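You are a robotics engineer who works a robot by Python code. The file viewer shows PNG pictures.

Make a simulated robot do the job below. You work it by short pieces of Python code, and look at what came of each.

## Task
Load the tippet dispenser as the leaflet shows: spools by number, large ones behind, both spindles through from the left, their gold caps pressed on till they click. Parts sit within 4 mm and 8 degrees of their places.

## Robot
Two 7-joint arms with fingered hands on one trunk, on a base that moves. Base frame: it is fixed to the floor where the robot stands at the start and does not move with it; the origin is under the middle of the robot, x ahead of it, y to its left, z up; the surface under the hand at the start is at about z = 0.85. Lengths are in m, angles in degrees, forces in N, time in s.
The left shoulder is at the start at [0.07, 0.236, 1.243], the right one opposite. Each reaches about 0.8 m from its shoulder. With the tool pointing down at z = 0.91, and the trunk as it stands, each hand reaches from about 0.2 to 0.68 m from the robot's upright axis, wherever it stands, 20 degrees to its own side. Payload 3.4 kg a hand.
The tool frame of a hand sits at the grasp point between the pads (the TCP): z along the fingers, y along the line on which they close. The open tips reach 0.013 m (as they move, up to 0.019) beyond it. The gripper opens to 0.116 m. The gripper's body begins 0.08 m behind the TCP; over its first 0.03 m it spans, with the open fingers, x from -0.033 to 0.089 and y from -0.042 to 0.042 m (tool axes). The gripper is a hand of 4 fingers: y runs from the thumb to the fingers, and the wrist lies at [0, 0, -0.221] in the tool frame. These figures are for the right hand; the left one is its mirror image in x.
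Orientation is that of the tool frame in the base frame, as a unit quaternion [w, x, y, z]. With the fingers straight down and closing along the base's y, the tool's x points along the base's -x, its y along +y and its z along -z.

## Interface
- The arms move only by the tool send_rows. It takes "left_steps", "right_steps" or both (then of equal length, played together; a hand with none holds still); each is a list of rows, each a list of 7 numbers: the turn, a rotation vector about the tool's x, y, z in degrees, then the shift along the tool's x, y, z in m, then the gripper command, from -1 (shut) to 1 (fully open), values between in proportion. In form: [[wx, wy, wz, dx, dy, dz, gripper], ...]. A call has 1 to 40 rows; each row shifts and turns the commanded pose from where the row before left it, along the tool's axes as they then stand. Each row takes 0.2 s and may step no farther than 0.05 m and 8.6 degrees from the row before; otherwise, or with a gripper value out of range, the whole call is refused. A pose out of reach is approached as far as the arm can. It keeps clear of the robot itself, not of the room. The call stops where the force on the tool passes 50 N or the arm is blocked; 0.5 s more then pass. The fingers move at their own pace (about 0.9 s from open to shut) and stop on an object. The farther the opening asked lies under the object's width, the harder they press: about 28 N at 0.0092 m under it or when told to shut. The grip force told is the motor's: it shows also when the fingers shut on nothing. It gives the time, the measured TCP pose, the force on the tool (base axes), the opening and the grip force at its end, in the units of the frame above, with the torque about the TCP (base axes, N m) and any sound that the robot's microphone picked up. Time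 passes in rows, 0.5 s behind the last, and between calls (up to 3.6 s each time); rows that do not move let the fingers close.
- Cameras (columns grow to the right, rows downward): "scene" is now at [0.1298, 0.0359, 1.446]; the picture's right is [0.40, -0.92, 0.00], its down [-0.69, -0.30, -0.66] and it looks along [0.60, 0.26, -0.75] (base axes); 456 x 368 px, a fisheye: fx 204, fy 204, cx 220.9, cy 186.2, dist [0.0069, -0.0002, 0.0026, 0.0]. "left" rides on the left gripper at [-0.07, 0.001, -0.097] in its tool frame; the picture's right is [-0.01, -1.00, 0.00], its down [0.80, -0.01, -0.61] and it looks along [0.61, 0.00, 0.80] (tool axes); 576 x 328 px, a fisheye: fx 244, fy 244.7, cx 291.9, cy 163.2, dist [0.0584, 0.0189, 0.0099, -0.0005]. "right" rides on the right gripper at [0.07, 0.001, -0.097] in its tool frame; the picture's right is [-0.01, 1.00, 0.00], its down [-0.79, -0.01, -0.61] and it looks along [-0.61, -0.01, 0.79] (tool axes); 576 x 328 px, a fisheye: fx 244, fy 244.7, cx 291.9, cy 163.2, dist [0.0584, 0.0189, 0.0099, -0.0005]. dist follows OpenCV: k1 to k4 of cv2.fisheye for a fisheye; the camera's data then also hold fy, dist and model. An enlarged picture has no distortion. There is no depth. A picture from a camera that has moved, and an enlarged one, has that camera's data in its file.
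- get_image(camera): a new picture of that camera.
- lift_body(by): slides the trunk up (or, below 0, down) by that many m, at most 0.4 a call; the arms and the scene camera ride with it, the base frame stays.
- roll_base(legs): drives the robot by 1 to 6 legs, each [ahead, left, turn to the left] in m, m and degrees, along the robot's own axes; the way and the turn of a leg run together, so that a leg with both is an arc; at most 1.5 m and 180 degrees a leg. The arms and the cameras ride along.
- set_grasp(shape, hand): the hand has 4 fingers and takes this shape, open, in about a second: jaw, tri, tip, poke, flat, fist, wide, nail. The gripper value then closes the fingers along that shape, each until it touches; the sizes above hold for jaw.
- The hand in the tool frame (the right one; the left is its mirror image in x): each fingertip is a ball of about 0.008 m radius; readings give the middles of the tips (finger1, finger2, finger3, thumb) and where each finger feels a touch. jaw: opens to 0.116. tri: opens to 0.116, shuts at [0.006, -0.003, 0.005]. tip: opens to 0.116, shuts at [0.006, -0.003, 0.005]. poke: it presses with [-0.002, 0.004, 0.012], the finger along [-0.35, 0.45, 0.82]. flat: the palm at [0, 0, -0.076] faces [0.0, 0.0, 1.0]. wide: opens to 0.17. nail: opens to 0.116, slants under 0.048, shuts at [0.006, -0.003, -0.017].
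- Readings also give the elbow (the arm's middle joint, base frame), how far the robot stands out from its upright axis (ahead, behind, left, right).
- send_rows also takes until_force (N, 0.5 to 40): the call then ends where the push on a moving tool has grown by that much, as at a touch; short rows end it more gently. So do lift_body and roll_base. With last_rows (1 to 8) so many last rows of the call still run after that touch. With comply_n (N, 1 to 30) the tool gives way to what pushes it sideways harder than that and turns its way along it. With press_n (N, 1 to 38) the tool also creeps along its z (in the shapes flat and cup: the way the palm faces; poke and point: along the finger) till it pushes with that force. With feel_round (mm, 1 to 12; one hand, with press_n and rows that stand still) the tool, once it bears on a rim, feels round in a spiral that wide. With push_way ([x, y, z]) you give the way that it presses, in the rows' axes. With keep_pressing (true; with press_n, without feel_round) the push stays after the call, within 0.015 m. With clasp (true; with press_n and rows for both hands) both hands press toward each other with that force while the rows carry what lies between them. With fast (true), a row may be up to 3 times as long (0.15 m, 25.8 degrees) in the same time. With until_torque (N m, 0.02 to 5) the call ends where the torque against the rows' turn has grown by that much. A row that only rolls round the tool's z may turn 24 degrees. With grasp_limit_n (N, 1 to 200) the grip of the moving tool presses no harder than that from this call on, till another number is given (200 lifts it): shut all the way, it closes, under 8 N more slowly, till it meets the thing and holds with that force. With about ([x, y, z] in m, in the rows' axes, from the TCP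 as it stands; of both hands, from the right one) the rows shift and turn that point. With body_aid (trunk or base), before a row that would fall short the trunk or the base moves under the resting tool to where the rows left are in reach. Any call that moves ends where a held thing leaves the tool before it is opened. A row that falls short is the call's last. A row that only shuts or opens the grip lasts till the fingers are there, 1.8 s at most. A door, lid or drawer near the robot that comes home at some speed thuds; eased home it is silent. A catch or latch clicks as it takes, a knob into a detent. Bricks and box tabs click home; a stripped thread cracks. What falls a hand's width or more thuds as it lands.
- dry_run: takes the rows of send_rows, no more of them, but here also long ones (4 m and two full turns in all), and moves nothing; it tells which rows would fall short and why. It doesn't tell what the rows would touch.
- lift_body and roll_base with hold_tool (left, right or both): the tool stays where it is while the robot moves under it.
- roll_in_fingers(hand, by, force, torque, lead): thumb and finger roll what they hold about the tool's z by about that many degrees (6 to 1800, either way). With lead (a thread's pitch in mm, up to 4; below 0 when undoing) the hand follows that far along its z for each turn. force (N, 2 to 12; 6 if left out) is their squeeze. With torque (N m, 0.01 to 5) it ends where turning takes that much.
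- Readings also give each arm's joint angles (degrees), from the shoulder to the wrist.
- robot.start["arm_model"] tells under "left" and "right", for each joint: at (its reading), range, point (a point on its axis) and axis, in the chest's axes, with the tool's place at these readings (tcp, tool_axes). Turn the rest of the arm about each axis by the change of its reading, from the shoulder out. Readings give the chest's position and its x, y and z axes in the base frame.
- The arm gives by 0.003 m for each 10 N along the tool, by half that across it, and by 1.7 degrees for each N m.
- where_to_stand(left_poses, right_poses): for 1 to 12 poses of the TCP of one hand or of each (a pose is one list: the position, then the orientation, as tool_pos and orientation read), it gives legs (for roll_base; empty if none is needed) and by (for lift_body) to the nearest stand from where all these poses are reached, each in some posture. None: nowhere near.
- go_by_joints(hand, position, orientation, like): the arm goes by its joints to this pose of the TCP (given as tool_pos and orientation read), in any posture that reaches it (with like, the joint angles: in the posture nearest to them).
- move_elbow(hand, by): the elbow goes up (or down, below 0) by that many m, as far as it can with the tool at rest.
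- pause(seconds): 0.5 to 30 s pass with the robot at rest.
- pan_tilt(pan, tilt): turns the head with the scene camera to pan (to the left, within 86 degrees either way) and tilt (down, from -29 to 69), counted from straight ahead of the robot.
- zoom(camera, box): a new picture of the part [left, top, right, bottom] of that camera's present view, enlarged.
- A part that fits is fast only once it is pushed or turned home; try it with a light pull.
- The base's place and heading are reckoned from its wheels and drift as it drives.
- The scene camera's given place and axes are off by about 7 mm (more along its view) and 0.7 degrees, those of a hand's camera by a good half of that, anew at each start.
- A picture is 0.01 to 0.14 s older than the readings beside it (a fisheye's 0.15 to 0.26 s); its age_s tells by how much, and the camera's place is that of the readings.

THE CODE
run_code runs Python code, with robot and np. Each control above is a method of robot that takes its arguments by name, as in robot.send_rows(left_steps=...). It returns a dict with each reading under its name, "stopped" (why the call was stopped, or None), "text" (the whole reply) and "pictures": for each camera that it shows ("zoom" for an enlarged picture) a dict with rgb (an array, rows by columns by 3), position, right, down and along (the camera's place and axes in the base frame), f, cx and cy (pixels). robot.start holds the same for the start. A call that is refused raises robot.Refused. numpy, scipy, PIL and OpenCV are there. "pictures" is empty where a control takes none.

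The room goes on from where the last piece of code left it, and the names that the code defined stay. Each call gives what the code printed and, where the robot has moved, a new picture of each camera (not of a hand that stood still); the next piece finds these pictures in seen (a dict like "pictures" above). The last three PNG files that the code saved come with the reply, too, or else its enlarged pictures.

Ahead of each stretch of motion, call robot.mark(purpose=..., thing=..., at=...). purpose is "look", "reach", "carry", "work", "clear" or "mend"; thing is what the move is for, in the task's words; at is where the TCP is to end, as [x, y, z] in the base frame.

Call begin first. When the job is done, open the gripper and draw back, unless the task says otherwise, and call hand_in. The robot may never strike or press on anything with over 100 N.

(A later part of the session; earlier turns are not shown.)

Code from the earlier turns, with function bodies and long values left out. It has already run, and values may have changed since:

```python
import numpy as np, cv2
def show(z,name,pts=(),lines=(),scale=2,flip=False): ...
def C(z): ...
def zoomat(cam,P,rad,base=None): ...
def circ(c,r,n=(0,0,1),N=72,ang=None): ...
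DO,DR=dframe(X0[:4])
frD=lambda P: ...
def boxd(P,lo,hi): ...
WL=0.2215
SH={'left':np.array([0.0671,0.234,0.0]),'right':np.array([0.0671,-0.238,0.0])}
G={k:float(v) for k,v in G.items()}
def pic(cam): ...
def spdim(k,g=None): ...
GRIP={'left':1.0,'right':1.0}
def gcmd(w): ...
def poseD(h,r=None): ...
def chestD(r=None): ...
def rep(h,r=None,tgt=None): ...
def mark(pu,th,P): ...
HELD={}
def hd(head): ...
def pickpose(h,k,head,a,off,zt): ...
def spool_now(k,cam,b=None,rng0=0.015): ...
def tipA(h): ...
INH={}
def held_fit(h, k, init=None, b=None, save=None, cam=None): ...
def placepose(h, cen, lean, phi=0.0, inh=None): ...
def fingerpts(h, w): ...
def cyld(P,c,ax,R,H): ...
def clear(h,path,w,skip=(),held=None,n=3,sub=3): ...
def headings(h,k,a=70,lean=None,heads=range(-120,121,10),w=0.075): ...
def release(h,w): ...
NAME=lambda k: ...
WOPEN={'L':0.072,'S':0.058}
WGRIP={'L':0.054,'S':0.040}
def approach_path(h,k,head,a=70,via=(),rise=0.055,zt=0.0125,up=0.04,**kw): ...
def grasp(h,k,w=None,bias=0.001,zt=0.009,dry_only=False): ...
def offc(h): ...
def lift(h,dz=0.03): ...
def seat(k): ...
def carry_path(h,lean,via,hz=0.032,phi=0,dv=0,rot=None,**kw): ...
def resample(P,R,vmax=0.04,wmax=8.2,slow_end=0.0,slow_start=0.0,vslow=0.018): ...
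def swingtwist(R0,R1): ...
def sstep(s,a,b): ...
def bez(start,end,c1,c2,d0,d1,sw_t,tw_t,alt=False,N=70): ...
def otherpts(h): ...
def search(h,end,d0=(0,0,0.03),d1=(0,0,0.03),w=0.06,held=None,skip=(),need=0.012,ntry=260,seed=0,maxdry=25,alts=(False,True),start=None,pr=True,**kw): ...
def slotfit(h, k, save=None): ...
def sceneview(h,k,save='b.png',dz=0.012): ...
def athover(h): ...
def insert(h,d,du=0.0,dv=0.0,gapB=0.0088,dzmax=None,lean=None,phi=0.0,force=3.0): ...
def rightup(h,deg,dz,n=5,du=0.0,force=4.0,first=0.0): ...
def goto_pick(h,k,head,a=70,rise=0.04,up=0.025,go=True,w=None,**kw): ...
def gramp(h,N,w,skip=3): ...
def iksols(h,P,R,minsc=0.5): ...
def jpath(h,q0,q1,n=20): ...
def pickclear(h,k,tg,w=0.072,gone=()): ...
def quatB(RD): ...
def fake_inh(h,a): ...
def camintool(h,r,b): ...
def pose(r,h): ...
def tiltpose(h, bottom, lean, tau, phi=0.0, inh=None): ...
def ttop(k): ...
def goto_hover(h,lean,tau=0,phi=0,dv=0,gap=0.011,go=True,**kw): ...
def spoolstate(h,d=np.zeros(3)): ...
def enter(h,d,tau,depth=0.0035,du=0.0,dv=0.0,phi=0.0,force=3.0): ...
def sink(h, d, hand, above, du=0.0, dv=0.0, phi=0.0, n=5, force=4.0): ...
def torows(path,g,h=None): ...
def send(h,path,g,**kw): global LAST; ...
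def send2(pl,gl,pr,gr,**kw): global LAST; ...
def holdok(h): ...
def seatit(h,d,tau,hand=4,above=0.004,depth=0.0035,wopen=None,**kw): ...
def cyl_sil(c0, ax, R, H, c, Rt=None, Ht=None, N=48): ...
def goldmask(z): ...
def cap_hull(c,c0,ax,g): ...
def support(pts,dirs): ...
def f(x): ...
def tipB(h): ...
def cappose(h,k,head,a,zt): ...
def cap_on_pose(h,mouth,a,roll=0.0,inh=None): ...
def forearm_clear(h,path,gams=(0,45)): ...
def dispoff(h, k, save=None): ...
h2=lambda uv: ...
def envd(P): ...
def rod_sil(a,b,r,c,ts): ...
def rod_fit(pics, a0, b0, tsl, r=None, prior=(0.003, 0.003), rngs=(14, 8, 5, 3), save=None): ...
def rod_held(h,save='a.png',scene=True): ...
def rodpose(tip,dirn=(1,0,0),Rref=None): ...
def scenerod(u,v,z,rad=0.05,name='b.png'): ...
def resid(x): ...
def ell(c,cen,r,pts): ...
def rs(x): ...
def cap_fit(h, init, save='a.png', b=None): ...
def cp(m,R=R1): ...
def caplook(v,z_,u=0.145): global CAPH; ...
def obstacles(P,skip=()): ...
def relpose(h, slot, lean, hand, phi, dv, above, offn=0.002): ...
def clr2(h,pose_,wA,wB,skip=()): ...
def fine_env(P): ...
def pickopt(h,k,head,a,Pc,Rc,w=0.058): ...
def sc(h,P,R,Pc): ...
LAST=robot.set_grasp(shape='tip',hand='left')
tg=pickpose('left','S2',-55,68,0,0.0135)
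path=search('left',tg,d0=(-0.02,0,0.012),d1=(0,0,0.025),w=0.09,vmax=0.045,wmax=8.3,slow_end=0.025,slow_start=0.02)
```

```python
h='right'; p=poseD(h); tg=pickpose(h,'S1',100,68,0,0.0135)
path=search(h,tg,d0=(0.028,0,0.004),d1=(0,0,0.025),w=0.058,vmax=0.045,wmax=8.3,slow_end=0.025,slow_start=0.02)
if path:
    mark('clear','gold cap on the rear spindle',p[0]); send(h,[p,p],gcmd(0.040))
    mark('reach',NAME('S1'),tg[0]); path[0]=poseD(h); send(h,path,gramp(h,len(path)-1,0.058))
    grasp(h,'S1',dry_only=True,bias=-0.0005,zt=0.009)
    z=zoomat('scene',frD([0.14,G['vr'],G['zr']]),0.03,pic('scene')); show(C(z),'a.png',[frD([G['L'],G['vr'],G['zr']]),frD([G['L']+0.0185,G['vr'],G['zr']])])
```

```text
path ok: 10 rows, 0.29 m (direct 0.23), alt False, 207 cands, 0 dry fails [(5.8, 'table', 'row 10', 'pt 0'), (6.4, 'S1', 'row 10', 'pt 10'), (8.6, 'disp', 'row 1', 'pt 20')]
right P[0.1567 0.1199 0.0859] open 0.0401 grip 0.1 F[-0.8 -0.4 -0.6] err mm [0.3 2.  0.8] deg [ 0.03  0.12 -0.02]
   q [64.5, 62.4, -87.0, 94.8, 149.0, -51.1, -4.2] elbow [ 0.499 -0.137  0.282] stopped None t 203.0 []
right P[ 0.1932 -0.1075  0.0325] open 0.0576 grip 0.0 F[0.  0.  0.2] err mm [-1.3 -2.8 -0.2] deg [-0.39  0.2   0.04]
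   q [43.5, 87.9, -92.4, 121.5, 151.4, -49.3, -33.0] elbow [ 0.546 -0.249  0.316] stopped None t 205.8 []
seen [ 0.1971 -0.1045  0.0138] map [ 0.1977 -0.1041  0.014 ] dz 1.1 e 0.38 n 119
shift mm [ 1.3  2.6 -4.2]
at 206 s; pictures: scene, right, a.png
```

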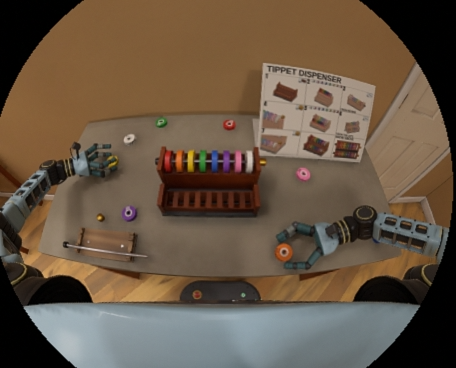

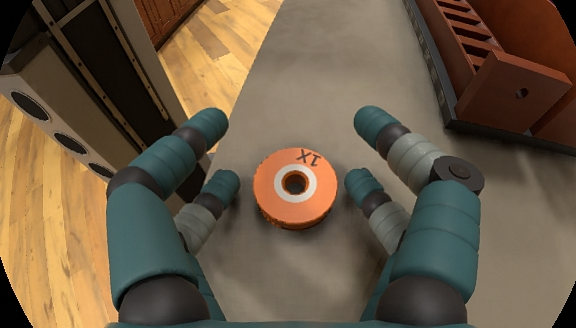

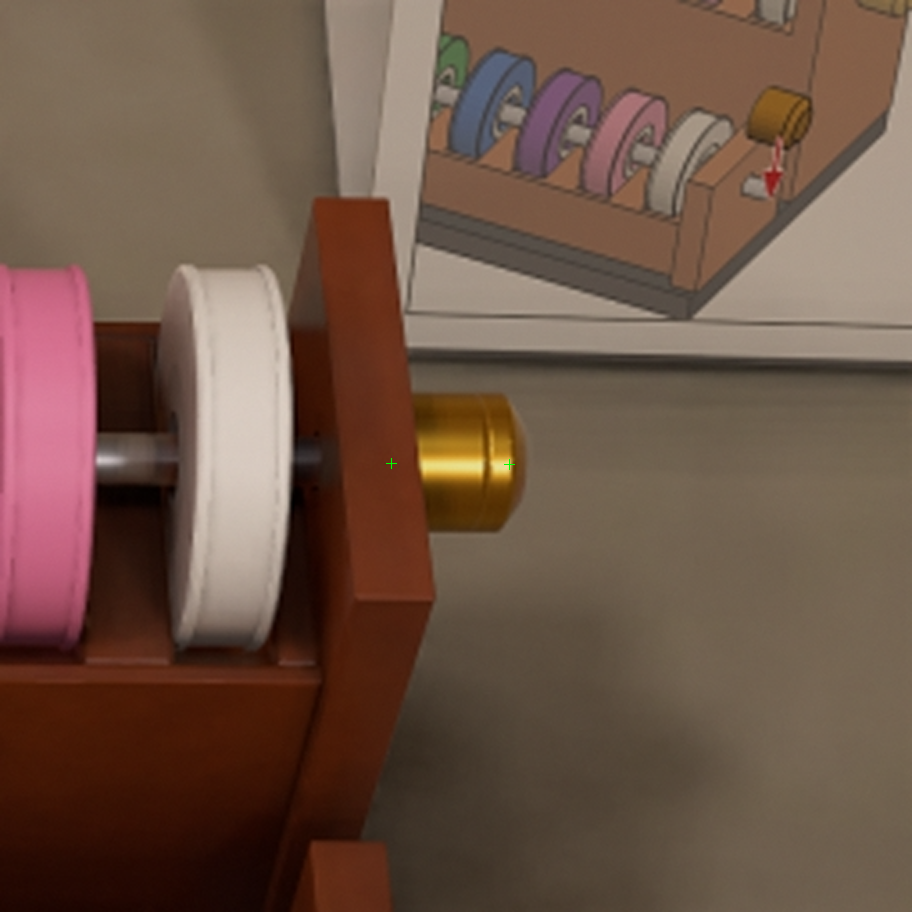

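```python
h='right'; ok=grasp(h,'S1',bias=-0.0005,zt=0.009)
if holdok(h): lift(h,0.03); print(holdok(h))
```

```text
seen [ 0.1971 -0.1045  0.0138] map [ 0.1977 -0.1041  0.014 ] dz 1.1 e 0.38 n 118
shift mm [ 1.3  2.6 -4.2]
right P[ 0.1964 -0.1055  0.0281] open 0.0408 grip 0.0 F[-0.3  0.5  0.8] err mm [ 1.9 -0.6 -0.1] deg [-0.04 -0.08 -0.03]
   q [43.4, 87.2, -92.4, 120.4, 151.6, -49.6, -33.4] elbow [ 0.541 -0.245  0.312] stopped None t 207.6 [('right_touch', [None, [-0.0182, 0.0236, 0.0063], [-0.0179, -0.0236, 0.0061], None])]
held S1 c [-19.5   0.8   6.9] n [ 0.928  0.006 -0.373] a 68.1 side 0.4 e 0.39 n 121
touch ok True [[0.0197, 0.0272, 0.0043], [-0.0184, 0.0298, 0.005], [-0.0195, -0.0305, 0.005], [0.0194, -0.0281, 0.0038]]
centre past the tips by 1.5 mm; tips off mid-plane 1.2 mm
right P[ 0.1971 -0.105   0.0567] open 0.0405 grip 0.1 F[-0.2 -0.1 -0.9] err mm [ 0.7  0.4 -1.4] deg [0.14 0.04 0.06]
   q [44.9, 91.6, -90.1, 125.2, 151.0, -50.9, -29.4] elbow [ 0.546 -0.259  0.329] stopped None t 208.6 [('right_touch', [None, [-0.0181, 0.023, 0.0061], [-0.0182, -0.0224, 0.0059], None])]
held S1 c [-19.6   0.8   6.8] n [ 0.932  0.006 -0.362] a 68.8 side 0.4 e 0.38 n 124
centre past the tips by 2.3 mm; tips off mid-plane 1.3 mm
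True
at 209 s; pictures: scene, right, 845_zoom.png, 849_zoom.png, 853_zoom.png
```

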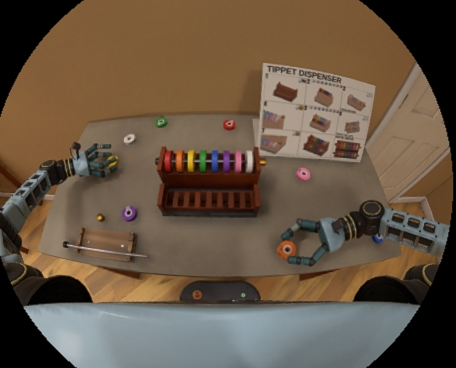

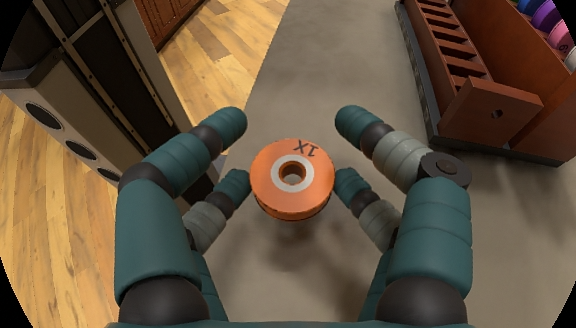

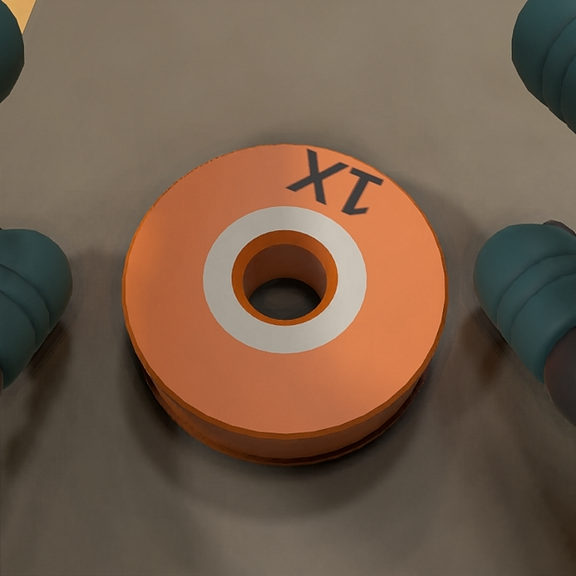

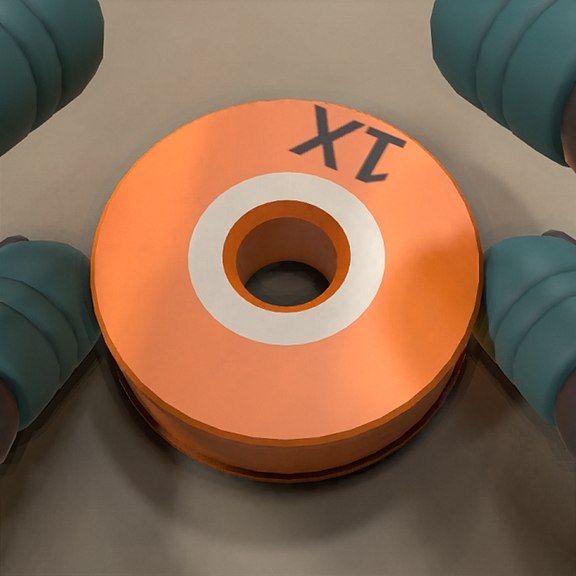

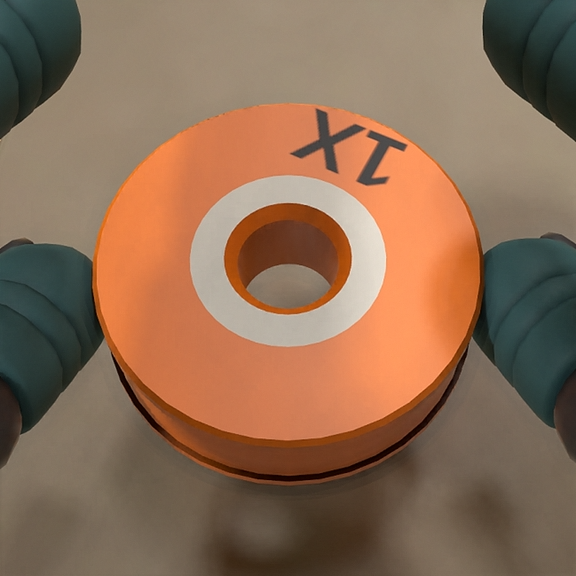

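```python
PH=9; DV=-0.004
d=goto_hover(h,1,tau=12,phi=PH,dv=DV)
if d is not None: print(d); print(dispoff(h,'S1')); spoolstate(h)
```

```text
path ok: 27 rows, 0.35 m (direct 0.29), alt False, 19 cands, 0 dry fails [(9.1, 'L2', 'row 27', 'pt 24'), (10.1, 'disp', 'row 27', 'pt 71'), (12.8, 'L1', 'row 27', 'pt 4')]
right P[-0.055   0.0353  0.076 ] open 0.0387 grip 0.1 F[-0.7  0.5  0.1] err mm [ 4.1  3.1 -1.2] deg [ 0.09 -0.36 -0.06]
   q [92.3, 7.7, -100.1, 103.8, 79.9, -72.0, -84.5] elbow [0.281 0.003 0.349] stopped None t 215.4 [('right_touch', [None, [-0.0179, 0.0217, 0.0061], [-0.0175, -0.0215, 0.0071], None])]
held S1 c [-19.1   0.7   7.1] n [ 0.933  0.001 -0.359] a 69.0 side 0.1 e 0.29 n 117
centre past the tips by 1.9 mm; tips off mid-plane 0.8 mm
spool-seat mm [-0.2 -0.7 22. ] n [0.977 0.004 0.212]
slot offset by hand cam mm [1.4 2.7 0.3] rot deg [ 0.01 -0.12  0.04] e 0.24 n 19
(array([0.0014, 0.0027, 0.0003]), 19, np.float64(0.244909454349546))
offset mm [ 1.   1.1 -0.5] e 0.39 n 46
(array([ 0.001 ,  0.0011, -0.0005]), 46, 0.38526397073697327)
bottom: du 4.6 dv -0.7 above trough 9.3 | centre over seat 22.0 du -0.2 | tilt 12.2 yaw 0.2 | hand tilt 9.0
at 215 s; pictures: scene, right, a.png, b.png
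```

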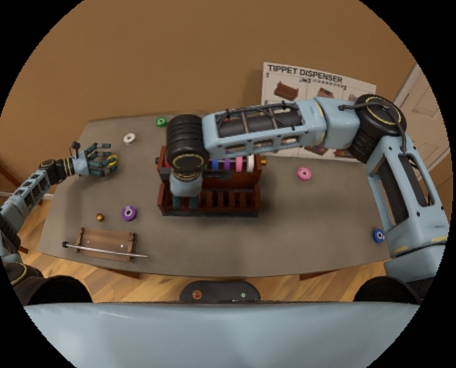

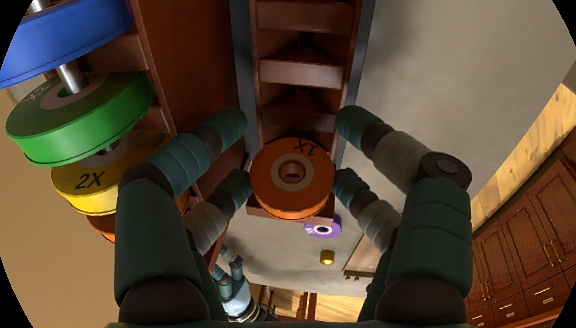

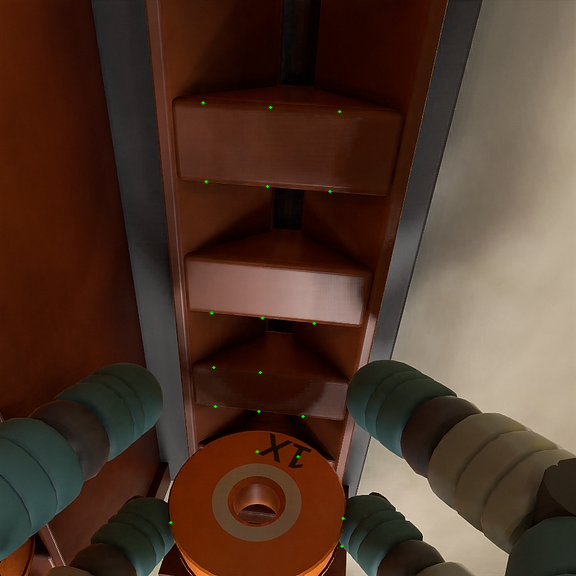

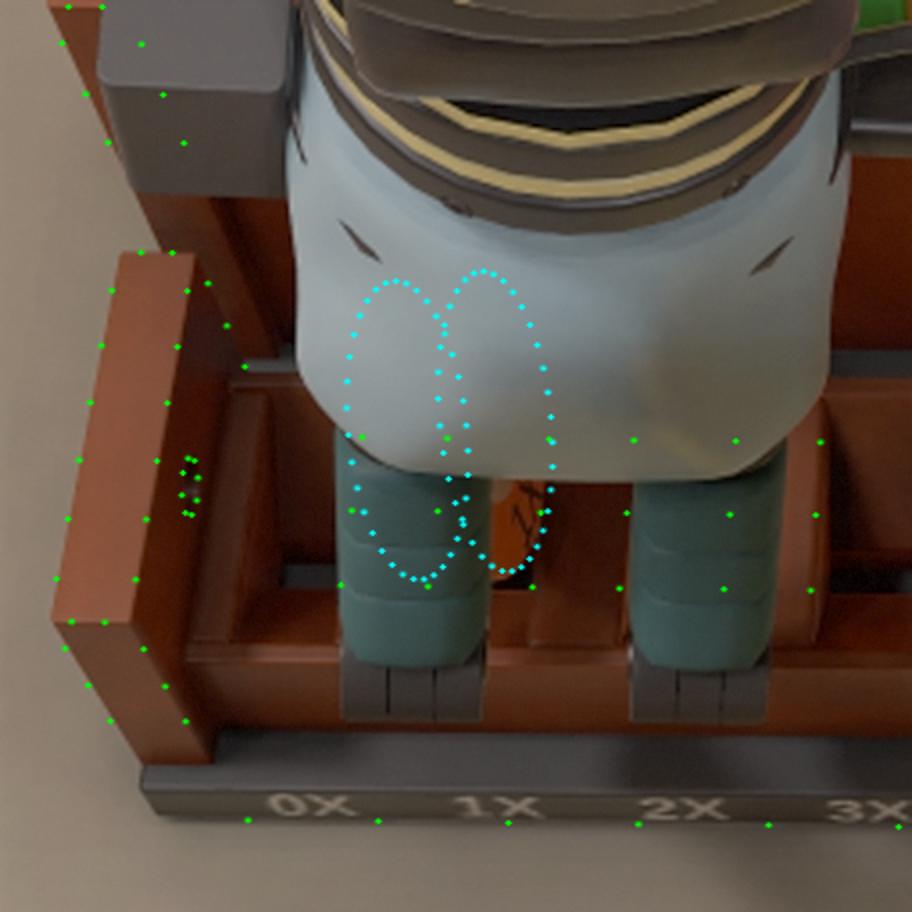

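```python
d=np.array([0.0012,0.0015,0.0])
ok=seatit(h,d,12,hand=2,above=0.0055,depth=0.0035,dv=DV,phi=PH); print(ok)
```

```text
bottom: du 3.4 dv -2.2 above trough 9.3 | centre over seat 22.0 du -1.4 | tilt 12.2 yaw 0.2 | hand tilt 9.0
clear [(2.6, 'disp', 'row 1', 'pt 30'), (4.1, 'L2', 'row 1', 'pt 26')]
right P[-0.0601  0.0311  0.0618] open 0.0395 grip 0.0 F[ 0.2 -0.6  0.5] err mm [-2.3 -2.3  0.2] deg [0.22 0.21 0.31]
   q [90.8, 7.2, -101.3, 103.4, 78.0, -70.6, -83.7] elbow [0.277 0.002 0.341] stopped None t 216.7 [('right_touch', [None, [-0.0186, 0.0209, 0.0054], [-0.0185, -0.0225, 0.0065], None])]
held S1 c [-18.5   1.    6.9] n [ 0.935 -0.002 -0.355] a 69.2 side -0.1 e 0.27 n 129
centre past the tips by 2.0 mm; tips off mid-plane 0.1 mm
bottom: du -1.3 dv -6.6 above trough -4.7 | centre over seat 8.0 du -5.8 | tilt 11.6 yaw 0.5 | hand tilt 9.4
clear [(3.5, 'disp', 'row 1', 'pt 30'), (5.6, 'L2', 'row 5', 'pt 26')]
right P[-0.053   0.0318  0.0622] open 0.0398 grip 0.1 F[-1.1 -0.4  0. ] err mm [ 1.2 -1.2  0.5] deg [-0.18  0.11 -0.19]
   q [92.1, 2.4, -101.9, 98.9, 81.0, -76.9, -83.6] elbow [ 0.254 -0.002  0.344] stopped None t 218.4 [('right_touch', [None, [-0.0192, 0.0217, 0.0063], [-0.0192, -0.0217, 0.0058], None])]
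held S1 c [-20.4   0.6   6.8] n [ 1.     0.008 -0.018] a 89.0 side 0.4 e 0.21 n 111
bottom: du -0.2 dv -5.3 above trough -6.9 | centre over seat 6.3 du 0.1 | tilt -0.8 yaw 1.7 | hand tilt 2.1
right P[-0.0531  0.0315  0.0627] open 0.0521 grip 0.1 F[-0.5 -2.6 -0.2] err mm [-0.1 -0.3  0.5] deg [ 0.05 -0.03 -0.02]
   q [92.2, 2.3, -101.9, 98.8, 81.0, -77.0, -83.6] elbow [ 0.254 -0.001  0.349] stopped None t 219.6 [('right_touch', [None, None, None, [0.0188, -0.0532, -0.0201]])]
True
at 220 s; pictures: scene, right, a.png, b.png
```

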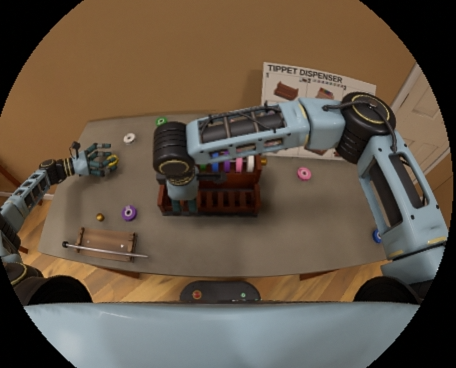

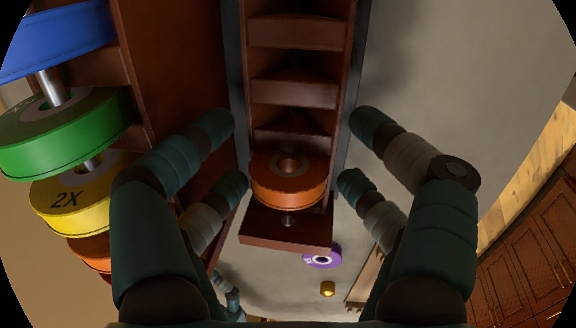

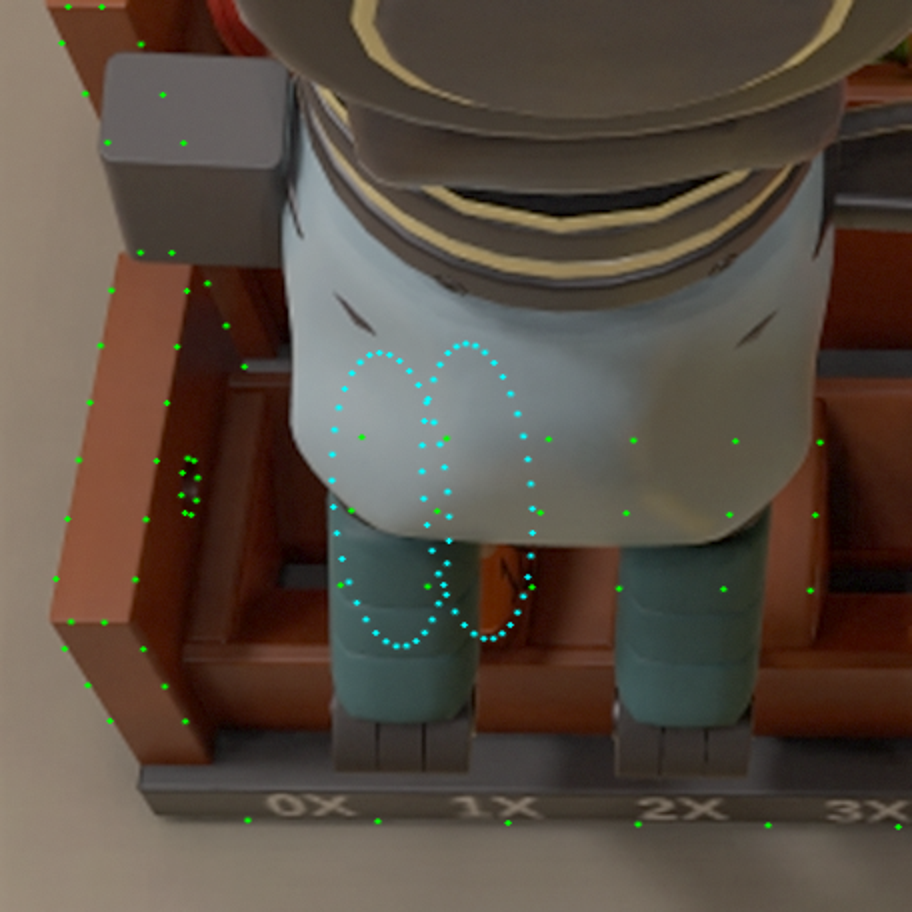

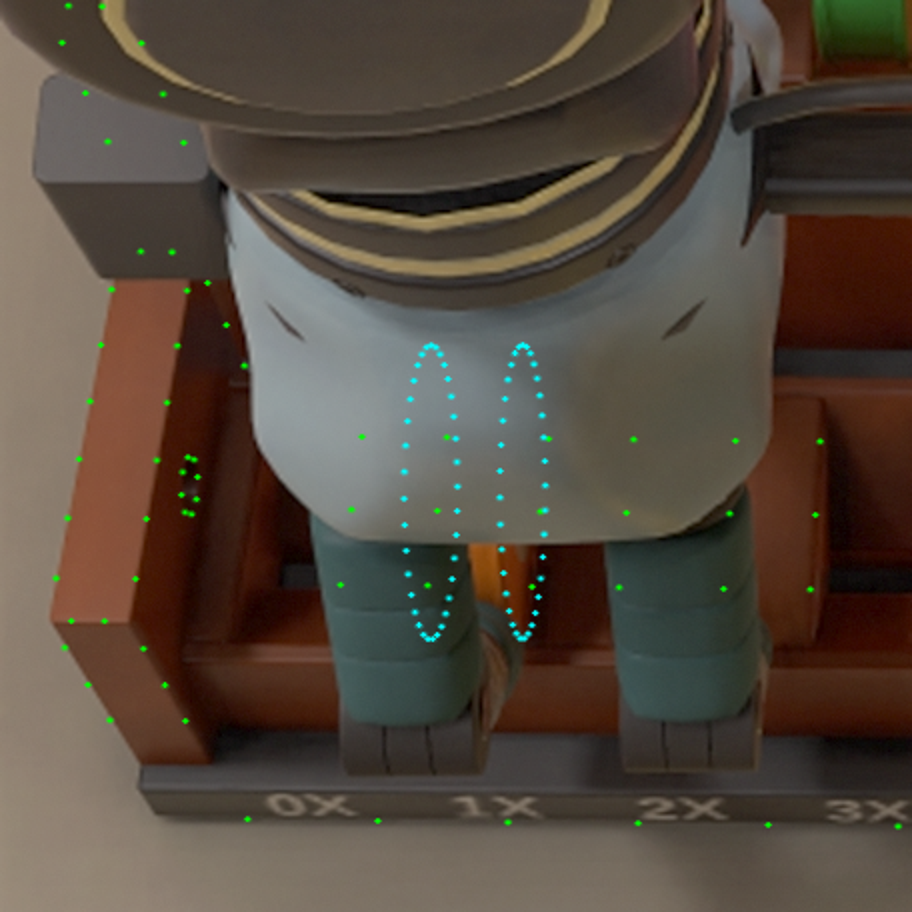

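```python
h='right'; G['tr0']=0.082
tg=pickpose(h,'S4',-5,68,0,0.0135)
path=search(h,tg,d0=(0,-0.006,0.04),d1=(0,0,0.025),w=0.056,vmax=0.045,wmax=8.3,slow_end=0.025,slow_start=0.02)
if path:
    print(forearm_clear(h,path).min())
    mark('reach',NAME('S4'),tg[0]); g=gramp(h,len(path)-1,0.058); g[4:]=gcmd(0.058); send(h,path,g)
    grasp(h,'S4',dry_only=True,bias=-0.0005,zt=0.009)
    z=zoomat('scene',frD([-0.05,G['vf'],G['zf']]),0.07,pic('scene')); show(C(z),'a.png',list(circ(frD(seat('S1')+[0.007,0,0]),0.0226,DR@[1,0,0],16)[0]))
```

```text
no path; 0 cands; ends clear 0.016 0.020, wrist dist 0.422 0.337
at 220 s; pictures: none, as the robot has not moved
```

```python
res_={}
for head in (0,15,30,50):
    tg=pickpose(h,'S4',head,68,0,0.0135); print(head)
    res_[head]=search(h,tg,d0=(0,-0.006,0.04),d1=(0,0,0.025),w=0.056,vmax=0.045,wmax=8.3,slow_end=0.025,slow_start=0.02,ntry=700)
```

```text
0
no path; 0 cands; ends clear 0.016 0.020, wrist dist 0.422 0.350
15
no path; 0 cands; ends clear 0.016 0.020, wrist dist 0.422 0.391
30
no path; 0 cands; ends clear 0.016 0.020, wrist dist 0.422 0.432
50
path ok: 34 rows, 0.89 m (direct 0.60), alt True, 8 cands, 6 dry fails [(2.2, 'disp', 'row 1', 'pt 23'), (5.4, 'S4', 'row 34', 'pt 10'), (5.8, 'table', 'row 34', 'pt 0')]
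at 220 s; pictures: scene
```

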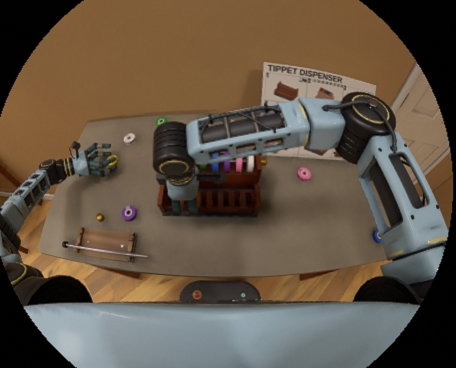

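```python
def opt(h,end,d0=(0,0,0.03),d1=(0,0,0.03),w=0.06,held=None,skip=(),need=0.012,alts=(False,True),dmin=0.285,iters=14,pop=40,seed=0,start=None,maxdry=14,**kw):
    rg=np.random.default_rng(seed); start=start or poseD(h); d0=np.array(d0,float); d1=np.array(d1,float); Pc,Rc=chestD(); S=Pc+Rc@SH[h]
    Pt,Rr=fingerpts(h,w)
    if held:
        c,nn=INH[h]; a,_=circ(c,spdim(held)[0]-0.006,nn,10); Pt=np.vstack([Pt,a]); Rr=np.r_[Rr,np.full(10,0.007)]
    OP,OR=otherpts(h)
    def minclear(P,Rm):
        X=P[:,None]+np.einsum('nij,pj->npi',Rm,Pt); o=obstacles(X,skip); return np.min([d-Rr for d in o.values()],axis=(0,2)),X
    e0=minclear((start[0]+d0)[None],start[1][None])[0][0]; e1=minclear((end[0]+d1)[None],end[1][None])[0][0]
    D0=np.linalg.norm(start[0]-start[1][:,2]*WL-S); D1=np.linalg.norm(end[0]-end[1][:,2]*WL-S)
    def ev(x,alt):
        cl_=lambda a,b:(float(np.clip(a,0,0.55)),float(np.clip(b,np.clip(a,0,0.55)+0.4,1)))
        P,R=bez(start,end,(abs(x[0])+0.005,x[2:5]),(abs(x[1])+0.005,x[5:8]),d0,d1,cl_(x[8]*4,1+x[9]*4),cl_(x[10]*4,1+x[11]*4),alt)
        Rm=R.as_matrix(); W=P-Rm[:,:,2]*WL; D=np.linalg.norm(W-S,axis=1)
        pen=max(0,min(dmin,D0-0.012,D1-0.012)-D.min())+max(0,D.max()-max(0.562,D0+0.004,D1+0.004))+max(0,0.07-boxd((W-Pc)@Rc,(-0.15,-0.13,-0.3),(0.15,0.13,0.3)).min())
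        cl,X=minclear(P[6:-6:2],Rm[6:-6:2]); l0=np.linalg.norm(P[6:-6:2]-P[6],axis=1); l1=np.linalg.norm(P[6:-6:2]-P[-7],axis=1)
        req=np.minimum(need+0.012,np.minimum(min(e0-0.001,need)+0.15*l0,min(e1-0.001,need)+0.15*l1)); pen+=max(0,(req-cl).max())*2
        pen+=max(0,0.025-(np.linalg.norm(X[::2,::3,None]-OP[None,None,::2],axis=-1)-Rr[::3,None]-OR[::2]).min())
        dl=np.linalg.norm(np.diff(P,axis=0),axis=1); da=np.degrees((R[:-1].inv()*R[1:]).magnitude())
        return np.maximum(dl/0.042,da/8.2).sum()+(dl.sum()+0.5*np.linalg.norm(np.diff(W,axis=0),axis=1).sum())/0.03+pen*1500,pen,P,R,dl.sum()
    if abs(swingtwist(start[1],end[1])[1])<1.9: alts=alts[:1]
    allc=[]
    for alt in alts:
        m=np.r_[0.04,0.04,0,0,0.03,0,0,0.03,0,0,0,0]; s=np.r_[0.03,0.03,np.full(6,0.09),np.full(4,0.06)]
        for it in range(iters):
            X=m+s*rg.normal(size=(pop,12)); E=[ev(x,alt) for x in X]; o=np.argsort([e[0] for e in E])[:8]
            allc+=[(E[i][0],alt,E[i]) for i in o[:3] if E[i][1]<1e-4]; s=0.55*s+0.45*np.sqrt(((X[o]-m)**2).mean(0)); m=X[o].mean(0)
    allc.sort(key=lambda c:c[0]); msgs=[]; fails={False:0,True:0}
    for alt in sorted({c[1] for c in allc},key=lambda a:min(c[0] for c in allc if c[1]==a)):
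        L=[c for c in allc if c[1]==alt]; idx=sorted(set(np.round((np.linspace(0,1,maxdry)**1.6)*(len(L)-1)).astype(int)))
        for i in idx:
            _,pen,P,R,Lp=L[i][2]; path=resample(P,R,**kw)
            if len(path)>41: msgs.append((alt,'long')); continue
            d=robot.dry_run(**{h+'_steps':torows(path,1.0)})
            if not any('fall short' in k for k in d):
                print('path ok: %d rows, %.2f m (direct %.2f), alt %s, %d dry fails, forearm %.3f'%(len(path)-1,Lp,np.linalg.norm(end[0]-start[0]),alt,len(msgs),forearm_clear(h,path).min()),clear(h,path,w,skip,held)); return path
            msgs.append((alt,d['text'].split('\n')[0][:200]))
    print('no path;',len(allc),'cands'); [print('  ',m) for m in msgs[:2]+msgs[-2:]]
import time; t0=time.time()
for head in (-10,10):
    tg=pickpose(h,'S4',head,68,0,0.0135); print(head)
    res_[head]=opt(h,tg,d0=(0,-0.006,0.04),d1=(0,0,0.025),w=0.056,vmax=0.045,wmax=8.3,slow_end=0.025,slow_start=0.02); print(time.time()-t0)
```

```text
-10
path ok: 23 rows, 0.87 m (direct 0.60), alt False, 2 dry fails, forearm 0.079 [(2.1, 'disp', 'row 1', 'pt 23'), (5.4, 'S4', 'row 23', 'pt 0'), (5.8, 'table', 'row 23', 'pt 0')]
17.559797048568726
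10
no path; 26 cands
   (False, 'right hand would fall short: row 11, 12, 13, 14, 15, 16, 17, 18, 19, 20, 21, 22 (row 11: joint 7 at its end (1 is at the shoulder); short by 0.029 m and 6.0 degrees; another posture of the arm reaches')
   (False, 'right hand would fall short: row 10, 11, 12, 13, 14, 15, 16, 17, 18, 19, 20, 21, 22 (row 10: joint 7 at its end (1 is at the shoulder); short by 0.007 m and 1.0 degrees; another posture of the arm rea')
   (False, 'right hand would fall short: row 13, 14, 15, 16, 17, 18, 19, 20, 21, 22, 23, 24 (row 13: joint 7 at its end (1 is at the shoulder); short by 0.007 m and 2.0 degrees; another posture of the arm reaches')
   (False, 'right hand would fall short: row 25, 26, 27 (row 25: joint 2, 7 at its end (1 is at the shoulder); short by 0.025 m and 5.0 degrees; another posture of the arm reaches the last pose; with body_aid the')
54.62448573112488
at 220 s; pictures: scene
```

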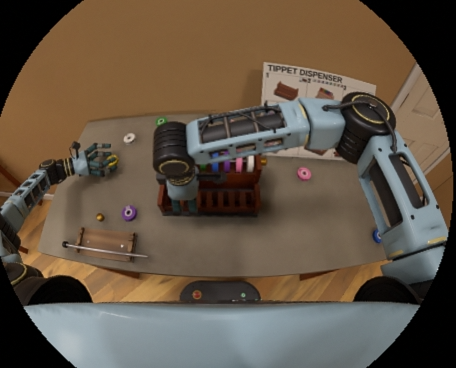

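```python
path=res_[-10]; Pc,Rc=chestD(); S=Pc+Rc@SH[h]
for p,R in path: print(p.round(3),R[:,2].round(2),round(np.linalg.norm(p-R[:,2]*WL-S),3))
print(robot.dry_run(right_steps=torows(path,1.0))['text'])
```

```text
[-0.053  0.032  0.063] [-0.04  0.15 -0.99] 0.422
[-0.053  0.03   0.074] [-0.04  0.15 -0.99] 0.419
[-0.053  0.026  0.098] [-0.04  0.15 -0.99] 0.415
[-0.036  0.025  0.136] [-0.04  0.15 -0.99] 0.401
[-0.     0.034  0.157] [-0.04  0.15 -0.99] 0.382
[0.039 0.047 0.168] [-0.03  0.18 -0.98] 0.363
[0.08  0.061 0.173] [-0.02  0.22 -0.97] 0.345
[0.12  0.076 0.173] [-0.01  0.27 -0.96] 0.329
[0.161 0.09  0.169] [ 0.    0.33 -0.94] 0.315
[0.201 0.104 0.163] [ 0.02  0.39 -0.92] 0.303
[0.242 0.117 0.155] [ 0.03  0.45 -0.89] 0.294
[0.282 0.128 0.146] [ 0.05  0.52 -0.85] 0.288
[0.323 0.136 0.134] [ 0.06  0.58 -0.81] 0.287
[0.362 0.141 0.122] [ 0.08  0.64 -0.76] 0.289
[0.402 0.139 0.11 ] [ 0.09  0.69 -0.71] 0.293
[0.44  0.13  0.097] [ 0.11  0.74 -0.66] 0.298
[0.476 0.109 0.086] [ 0.12  0.79 -0.61] 0.302
[0.503 0.077 0.079] [ 0.13  0.83 -0.55] 0.301
[0.522 0.039 0.075] [ 0.14  0.86 -0.5 ] 0.298
[ 0.532 -0.003  0.074] [ 0.15  0.88 -0.45] 0.295
[ 0.537 -0.046  0.073] [ 0.16  0.9  -0.41] 0.295
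[ 0.537 -0.08   0.061] [ 0.16  0.91 -0.38] 0.304
[ 0.537 -0.081  0.041] [ 0.16  0.91 -0.37] 0.318
[ 0.537 -0.081  0.033] [ 0.16  0.91 -0.37] 0.324
every row is in reach
right fingertips at the last pose, as now bent (base frame): [[0.507, -0.223, 0.9], [0.493, -0.223, 0.864], [0.492, -0.155, 0.864], [0.506, -0.155, 0.899]]
at 220 s; pictures: scene
```

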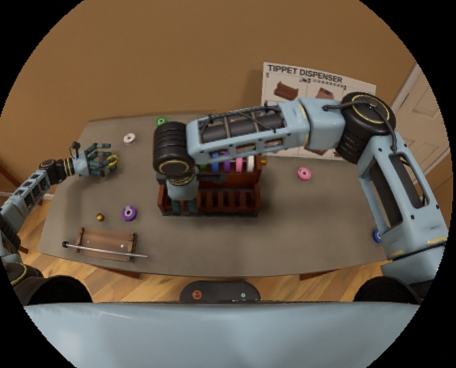

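```python
mark('reach',NAME('S4'),path[-1][0]); g=np.full(len(path)-1,GRIP[h]); g[5:]=gcmd(0.058); send(h,path,g)
grasp(h,'S4',dry_only=True,bias=-0.001,zt=0.009)
def frontview(name='a.png',ks=None,u=0.0,rad=0.14):
    z=zoomat('scene',frD([u,G['vf'],G['zf']]),rad,pic('scene')); z['rgb']=np.clip((z['rgb']/255.)**0.75*255,0,255).astype(np.uint8)
    pts=[]
    for k in ks or []: pts+=list(circ(frD(seat(k)+[0.007*np.sign(0.04-seat(k)[0]),0,0]),0.0226,DR@[1,0,0],16)[0])
    show(C(z),name,pts)
frontview(ks=['S1'],u=-0.06,rad=0.07)
```

```text
right P[ 0.5372 -0.0803  0.0346] open 0.0574 grip 0.1 F[0.2 0.6 0.8] err mm [0.3 0.5 1.9] deg [-0.3  -0.33 -0.02]
   q [73.2, 133.4, -138.1, 123.7, -101.7, -34.2, -103.0] elbow [ 0.482 -0.447  0.373] stopped None t 225.9 []
seen [ 0.5372 -0.0838  0.0138] map [ 0.5364 -0.0839  0.014 ] dz 0.1 e 0.39 n 122
shift mm [ 0.2 -1.3 -6.4]
at 226 s; pictures: scene, right, a.png
```

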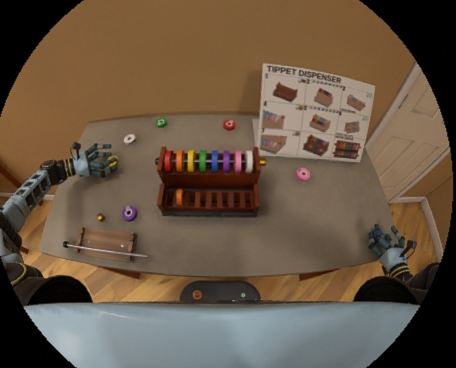

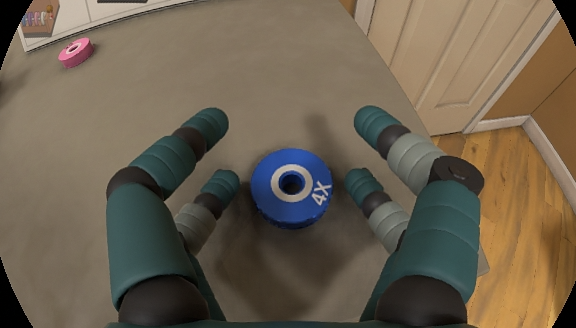

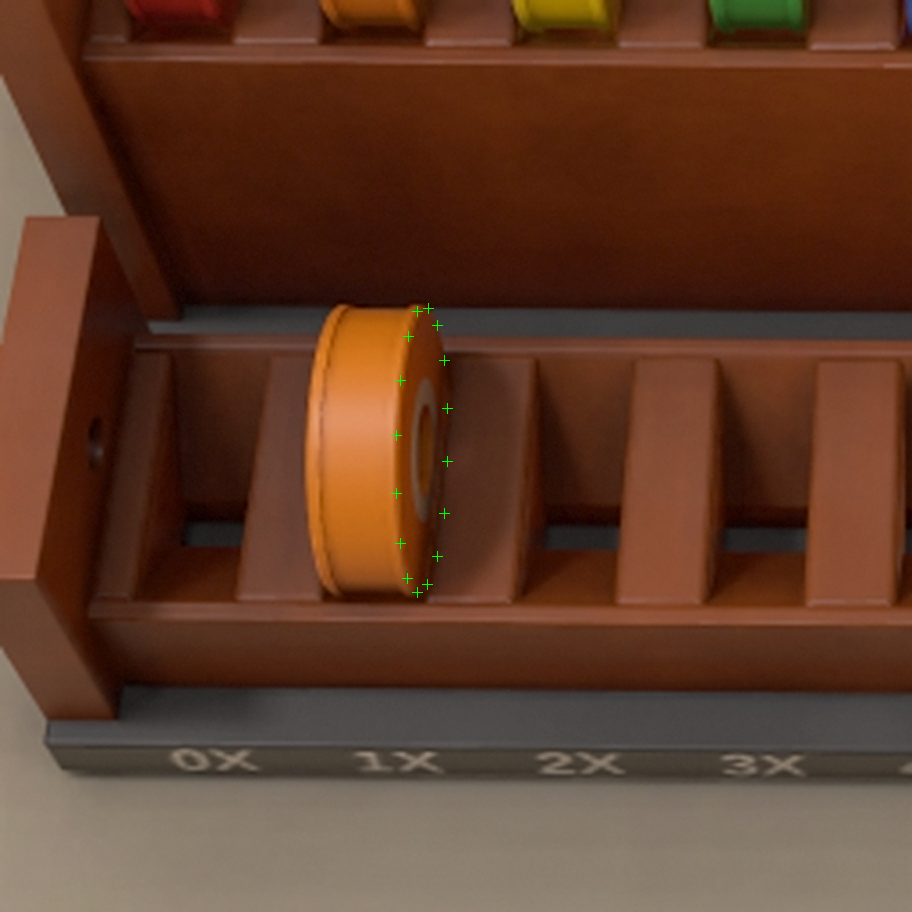

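```python
PH=11; DV=-0.005
def goto_hover(h,lean,tau=0,phi=0,dv=0,gap=0.011,go=True,**kw):
    k=HELD[h]; s=seat(k); end=tiltpose(h,[s[0],s[1]+dv,ttop(k)+gap],lean,tau,phi)
    a=dict(d0=(0,0,0.004),d1=(0,-0.002,0.018),w=WGRIP[k[0]]+0.003,held=k,vmax=0.04,wmax=8,slow_end=0.03); a.update(kw)
    path=opt(h,end,**a)
    if path and go:
        mark('carry',NAME(k),end[0]+[0,0,-0.018]); send(h,path,GRIP[h]); d=athover(h); print(dispoff(h,k)); spoolstate(h); return d
    return path
h='left'; mark('reach',NAME('S2'),poseD(h)[0]+[0,0,-0.005]); ok=grasp(h,'S2',bias=-0.0005,zt=0.0095)
if holdok(h):
    lift(h,0.03)
    if holdok(h): d=goto_hover(h,1,tau=12,phi=PH,dv=DV)
```

```text
seen [-0.3528  0.1936  0.0138] map [-0.3523  0.1933  0.014 ] dz 1.3 e 0.25 n 125
shift mm [-1.7  0.5 -6.3]
left P[-0.3497  0.1941  0.0282] open 0.0405 grip 0.0 F[-1.4 -0.7  2.5] err mm [ 0.7 -1.  -0.5] deg [-0.08 -0.01 -0.01]
   q [34.9, 65.7, -56.0, 59.4, 159.4, -59.6, -17.7] elbow [-0.44  -0.187  0.243] stopped None t 227.8 [('left_touch', [None, [0.0199, 0.0236, 0.0041], [0.022, -0.0284, 0.0109], None])]
held S2 c [20.3 -0.3  4.8] n [-0.932  0.001 -0.362] a 68.8 side 0.0 e 0.29 n 125
touch ok True [[-0.0197, 0.0278, 0.0041], [0.0195, 0.0299, 0.0055], [0.019, -0.0292, 0.0053], [-0.0186, -0.028, 0.0039]]
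centre past the tips by -0.9 mm; tips off mid-plane 0.8 mm
left P[-0.35    0.1943  0.0568] open 0.0405 grip 0.1 F[ 0.3 -0.3 -0.3] err mm [-0.2  0.2 -1.4] deg [ 0.04 -0.07 -0.01]
   q [29.3, 68.5, -45.6, 65.5, 153.9, -59.1, -11.6] elbow [-0.451 -0.199  0.251] stopped None t 229.7 [('left_touch', [None, [0.0194, 0.0236, 0.0041], [0.0182, -0.0224, 0.005], None])]
held S2 c [20.3 -0.7  4.5] n [-0.936  0.004 -0.352] a 69.4 side 0.2 e 0.23 n 135
centre past the tips by -1.4 mm; tips off mid-plane 0.7 mm
path ok: 14 rows, 0.45 m (direct 0.36), alt False, 0 dry fails, forearm 0.059 [(8.0, 'disp', 'row 14', 'pt 12'), (10.2, 'L3', 'row 14', 'pt 14'), (11.7, 'S1', 'row 14', 'pt 59')]
left P[-0.0263  0.0312  0.0747] open 0.0405 grip 0.0 F[ 0.1  0.1 -0.4] err mm [ 2.5 -0.1 -0.3] deg [ 0.21 -0.15 -0.21]
   q [78.9, 27.1, -90.3, 119.8, 68.5, -99.5, 94.5] elbow [-0.3   -0.023  0.298] stopped None t 233.0 [('left_touch', [None, [0.019, 0.022, 0.0047], [0.0179, -0.0227, 0.0053], None])]
held S2 c [20.  -1.   4.8] n [-0.935  0.    -0.354] a 69.2 side 0.0 e 0.24 n 131
centre past the tips by -0.7 mm; tips off mid-plane 1.1 mm
spool-seat mm [-1.9 -5.3 22.9] n [ 0.977 -0.008  0.212]
slot offset by hand cam mm [-1.  -1.3 -4.3] rot deg [-0.11 -0.04 -0.12] e 0.18 n 19
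offset mm [-0.6 -1.1 -3.1] e 0.26 n 46
(array([-0.0006, -0.0011, -0.0031]), 46, 0.25659710867116603)
bottom: du 2.9 dv -5.3 above trough 10.2 | centre over seat 22.9 du -1.9 | tilt 12.2 yaw -0.5 | hand tilt 8.6
at 233 s; pictures: scene, left, a.png, b.png
```

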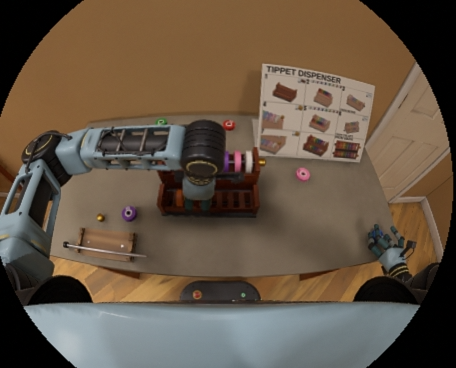

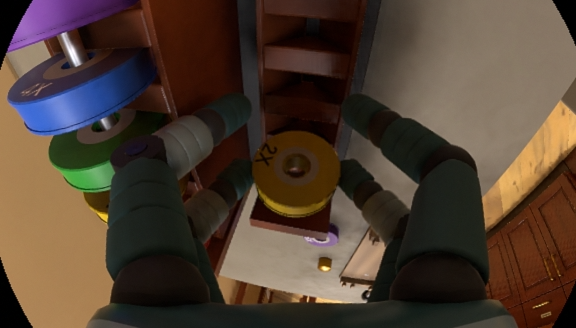

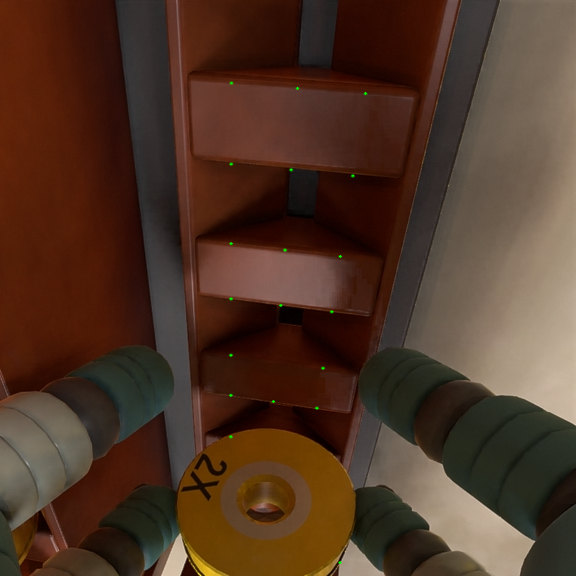

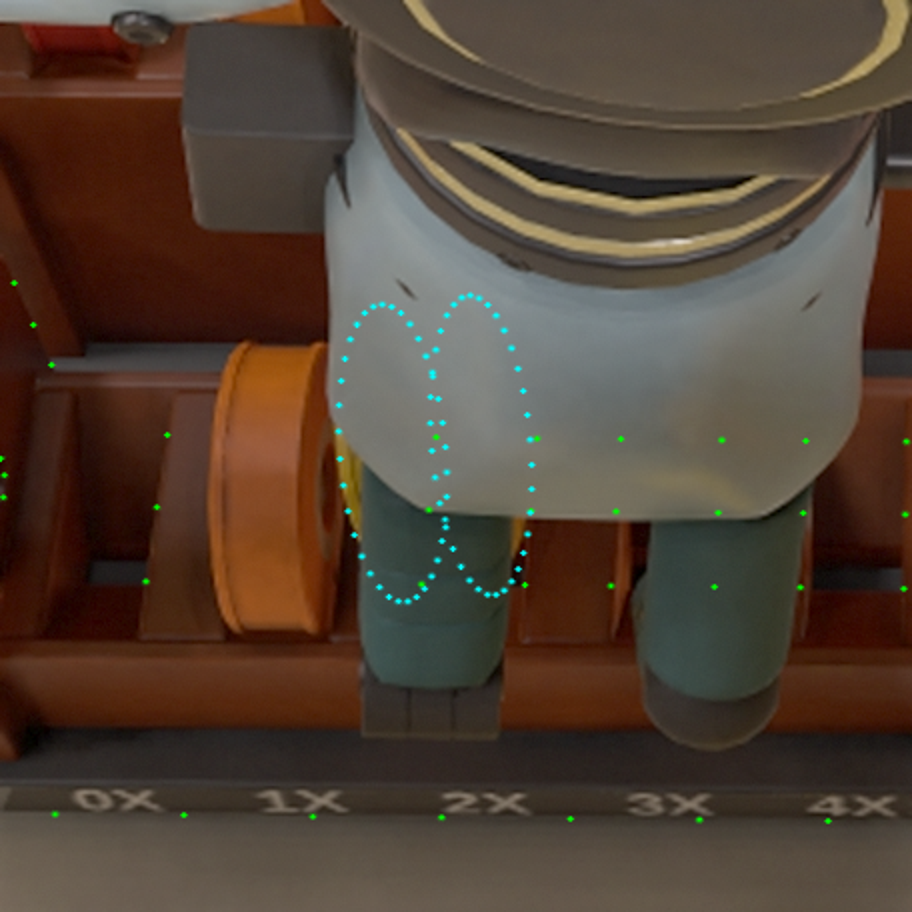

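```python
d=np.array([-0.0003,-0.0011,-0.003])
ok=seatit(h,d,12,hand=1,above=0.0065,depth=0.0035,dv=DV,phi=PH,wopen=0.052); print(ok)
```

```text
bottom: du 3.2 dv -4.2 above trough 13.2 | centre over seat 25.9 du -1.6 | tilt 12.2 yaw -0.5 | hand tilt 8.6
clear [(-1.7, 'disp', 'row 1', 'pt 0'), (7.2, 'L3', 'row 1', 'pt 16')]
left P[-0.0309  0.0306  0.0565] open 0.0404 grip 0.1 F[ 0.9 -0.3  2.3] err mm [-2.   0.1  0. ] deg [0.07 0.3  0.01]
   q [77.9, 27.2, -92.9, 119.0, 66.4, -97.6, 94.9] elbow [-0.3   -0.027  0.291] stopped None t 234.9 [('left_touch', [None, [0.0186, 0.0222, 0.0037], [0.0185, -0.0236, 0.0051], [-0.0197, -0.0255, 0.0109]])]
held S2 c [20.3 -1.1  5.5] n [-0.915  0.005 -0.404] a 66.2 side 0.3 e 0.26 n 112
centre past the tips by -0.3 mm; tips off mid-plane 1.6 mm
bottom: du -0.9 dv -5.0 above trough -5.2 | centre over seat 7.2 du -6.6 | tilt 14.8 yaw -0.3 | hand tilt 9.3
clear [(-1.0, 'disp', 'row 1', 'pt 0'), (7.6, 'L3', 'row 1', 'pt 16')]
left P[-0.0261  0.0306  0.0572] open 0.0405 grip 0.1 F[-1.5  0.9  0.8] err mm [-1.3  1.7 -0.6] deg [-0.01 -0.06  0.02]
   q [76.0, 33.4, -90.7, 123.5, 64.8, -90.6, 92.5] elbow [-0.327 -0.042  0.289] stopped None t 236.4 [('left_touch', [None, [0.0187, 0.023, 0.0045], [0.0179, -0.0218, 0.0054], None])]
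held S2 c [20.7 -0.3  4.3] n [-0.996 -0.003 -0.094] a 84.6 side -0.2 e 0.35 n 111
bottom: du 0.2 dv -3.8 above trough -6.7 | centre over seat 6.4 du -1.7 | tilt 4.7 yaw 1.2 | hand tilt 1.0
left P[-0.026   0.0304  0.0568] open 0.0511 grip 0.1 F[-1.  -0.1  0.4] err mm [ 0.1 -0.2 -0.4] deg [-0.03 -0.1   0.04]
   q [75.9, 33.5, -90.7, 123.6, 64.8, -90.4, 92.5] elbow [-0.327 -0.042  0.289] stopped None t 237.5 []
True
at 238 s; pictures: scene, left, a.png, b.png
```

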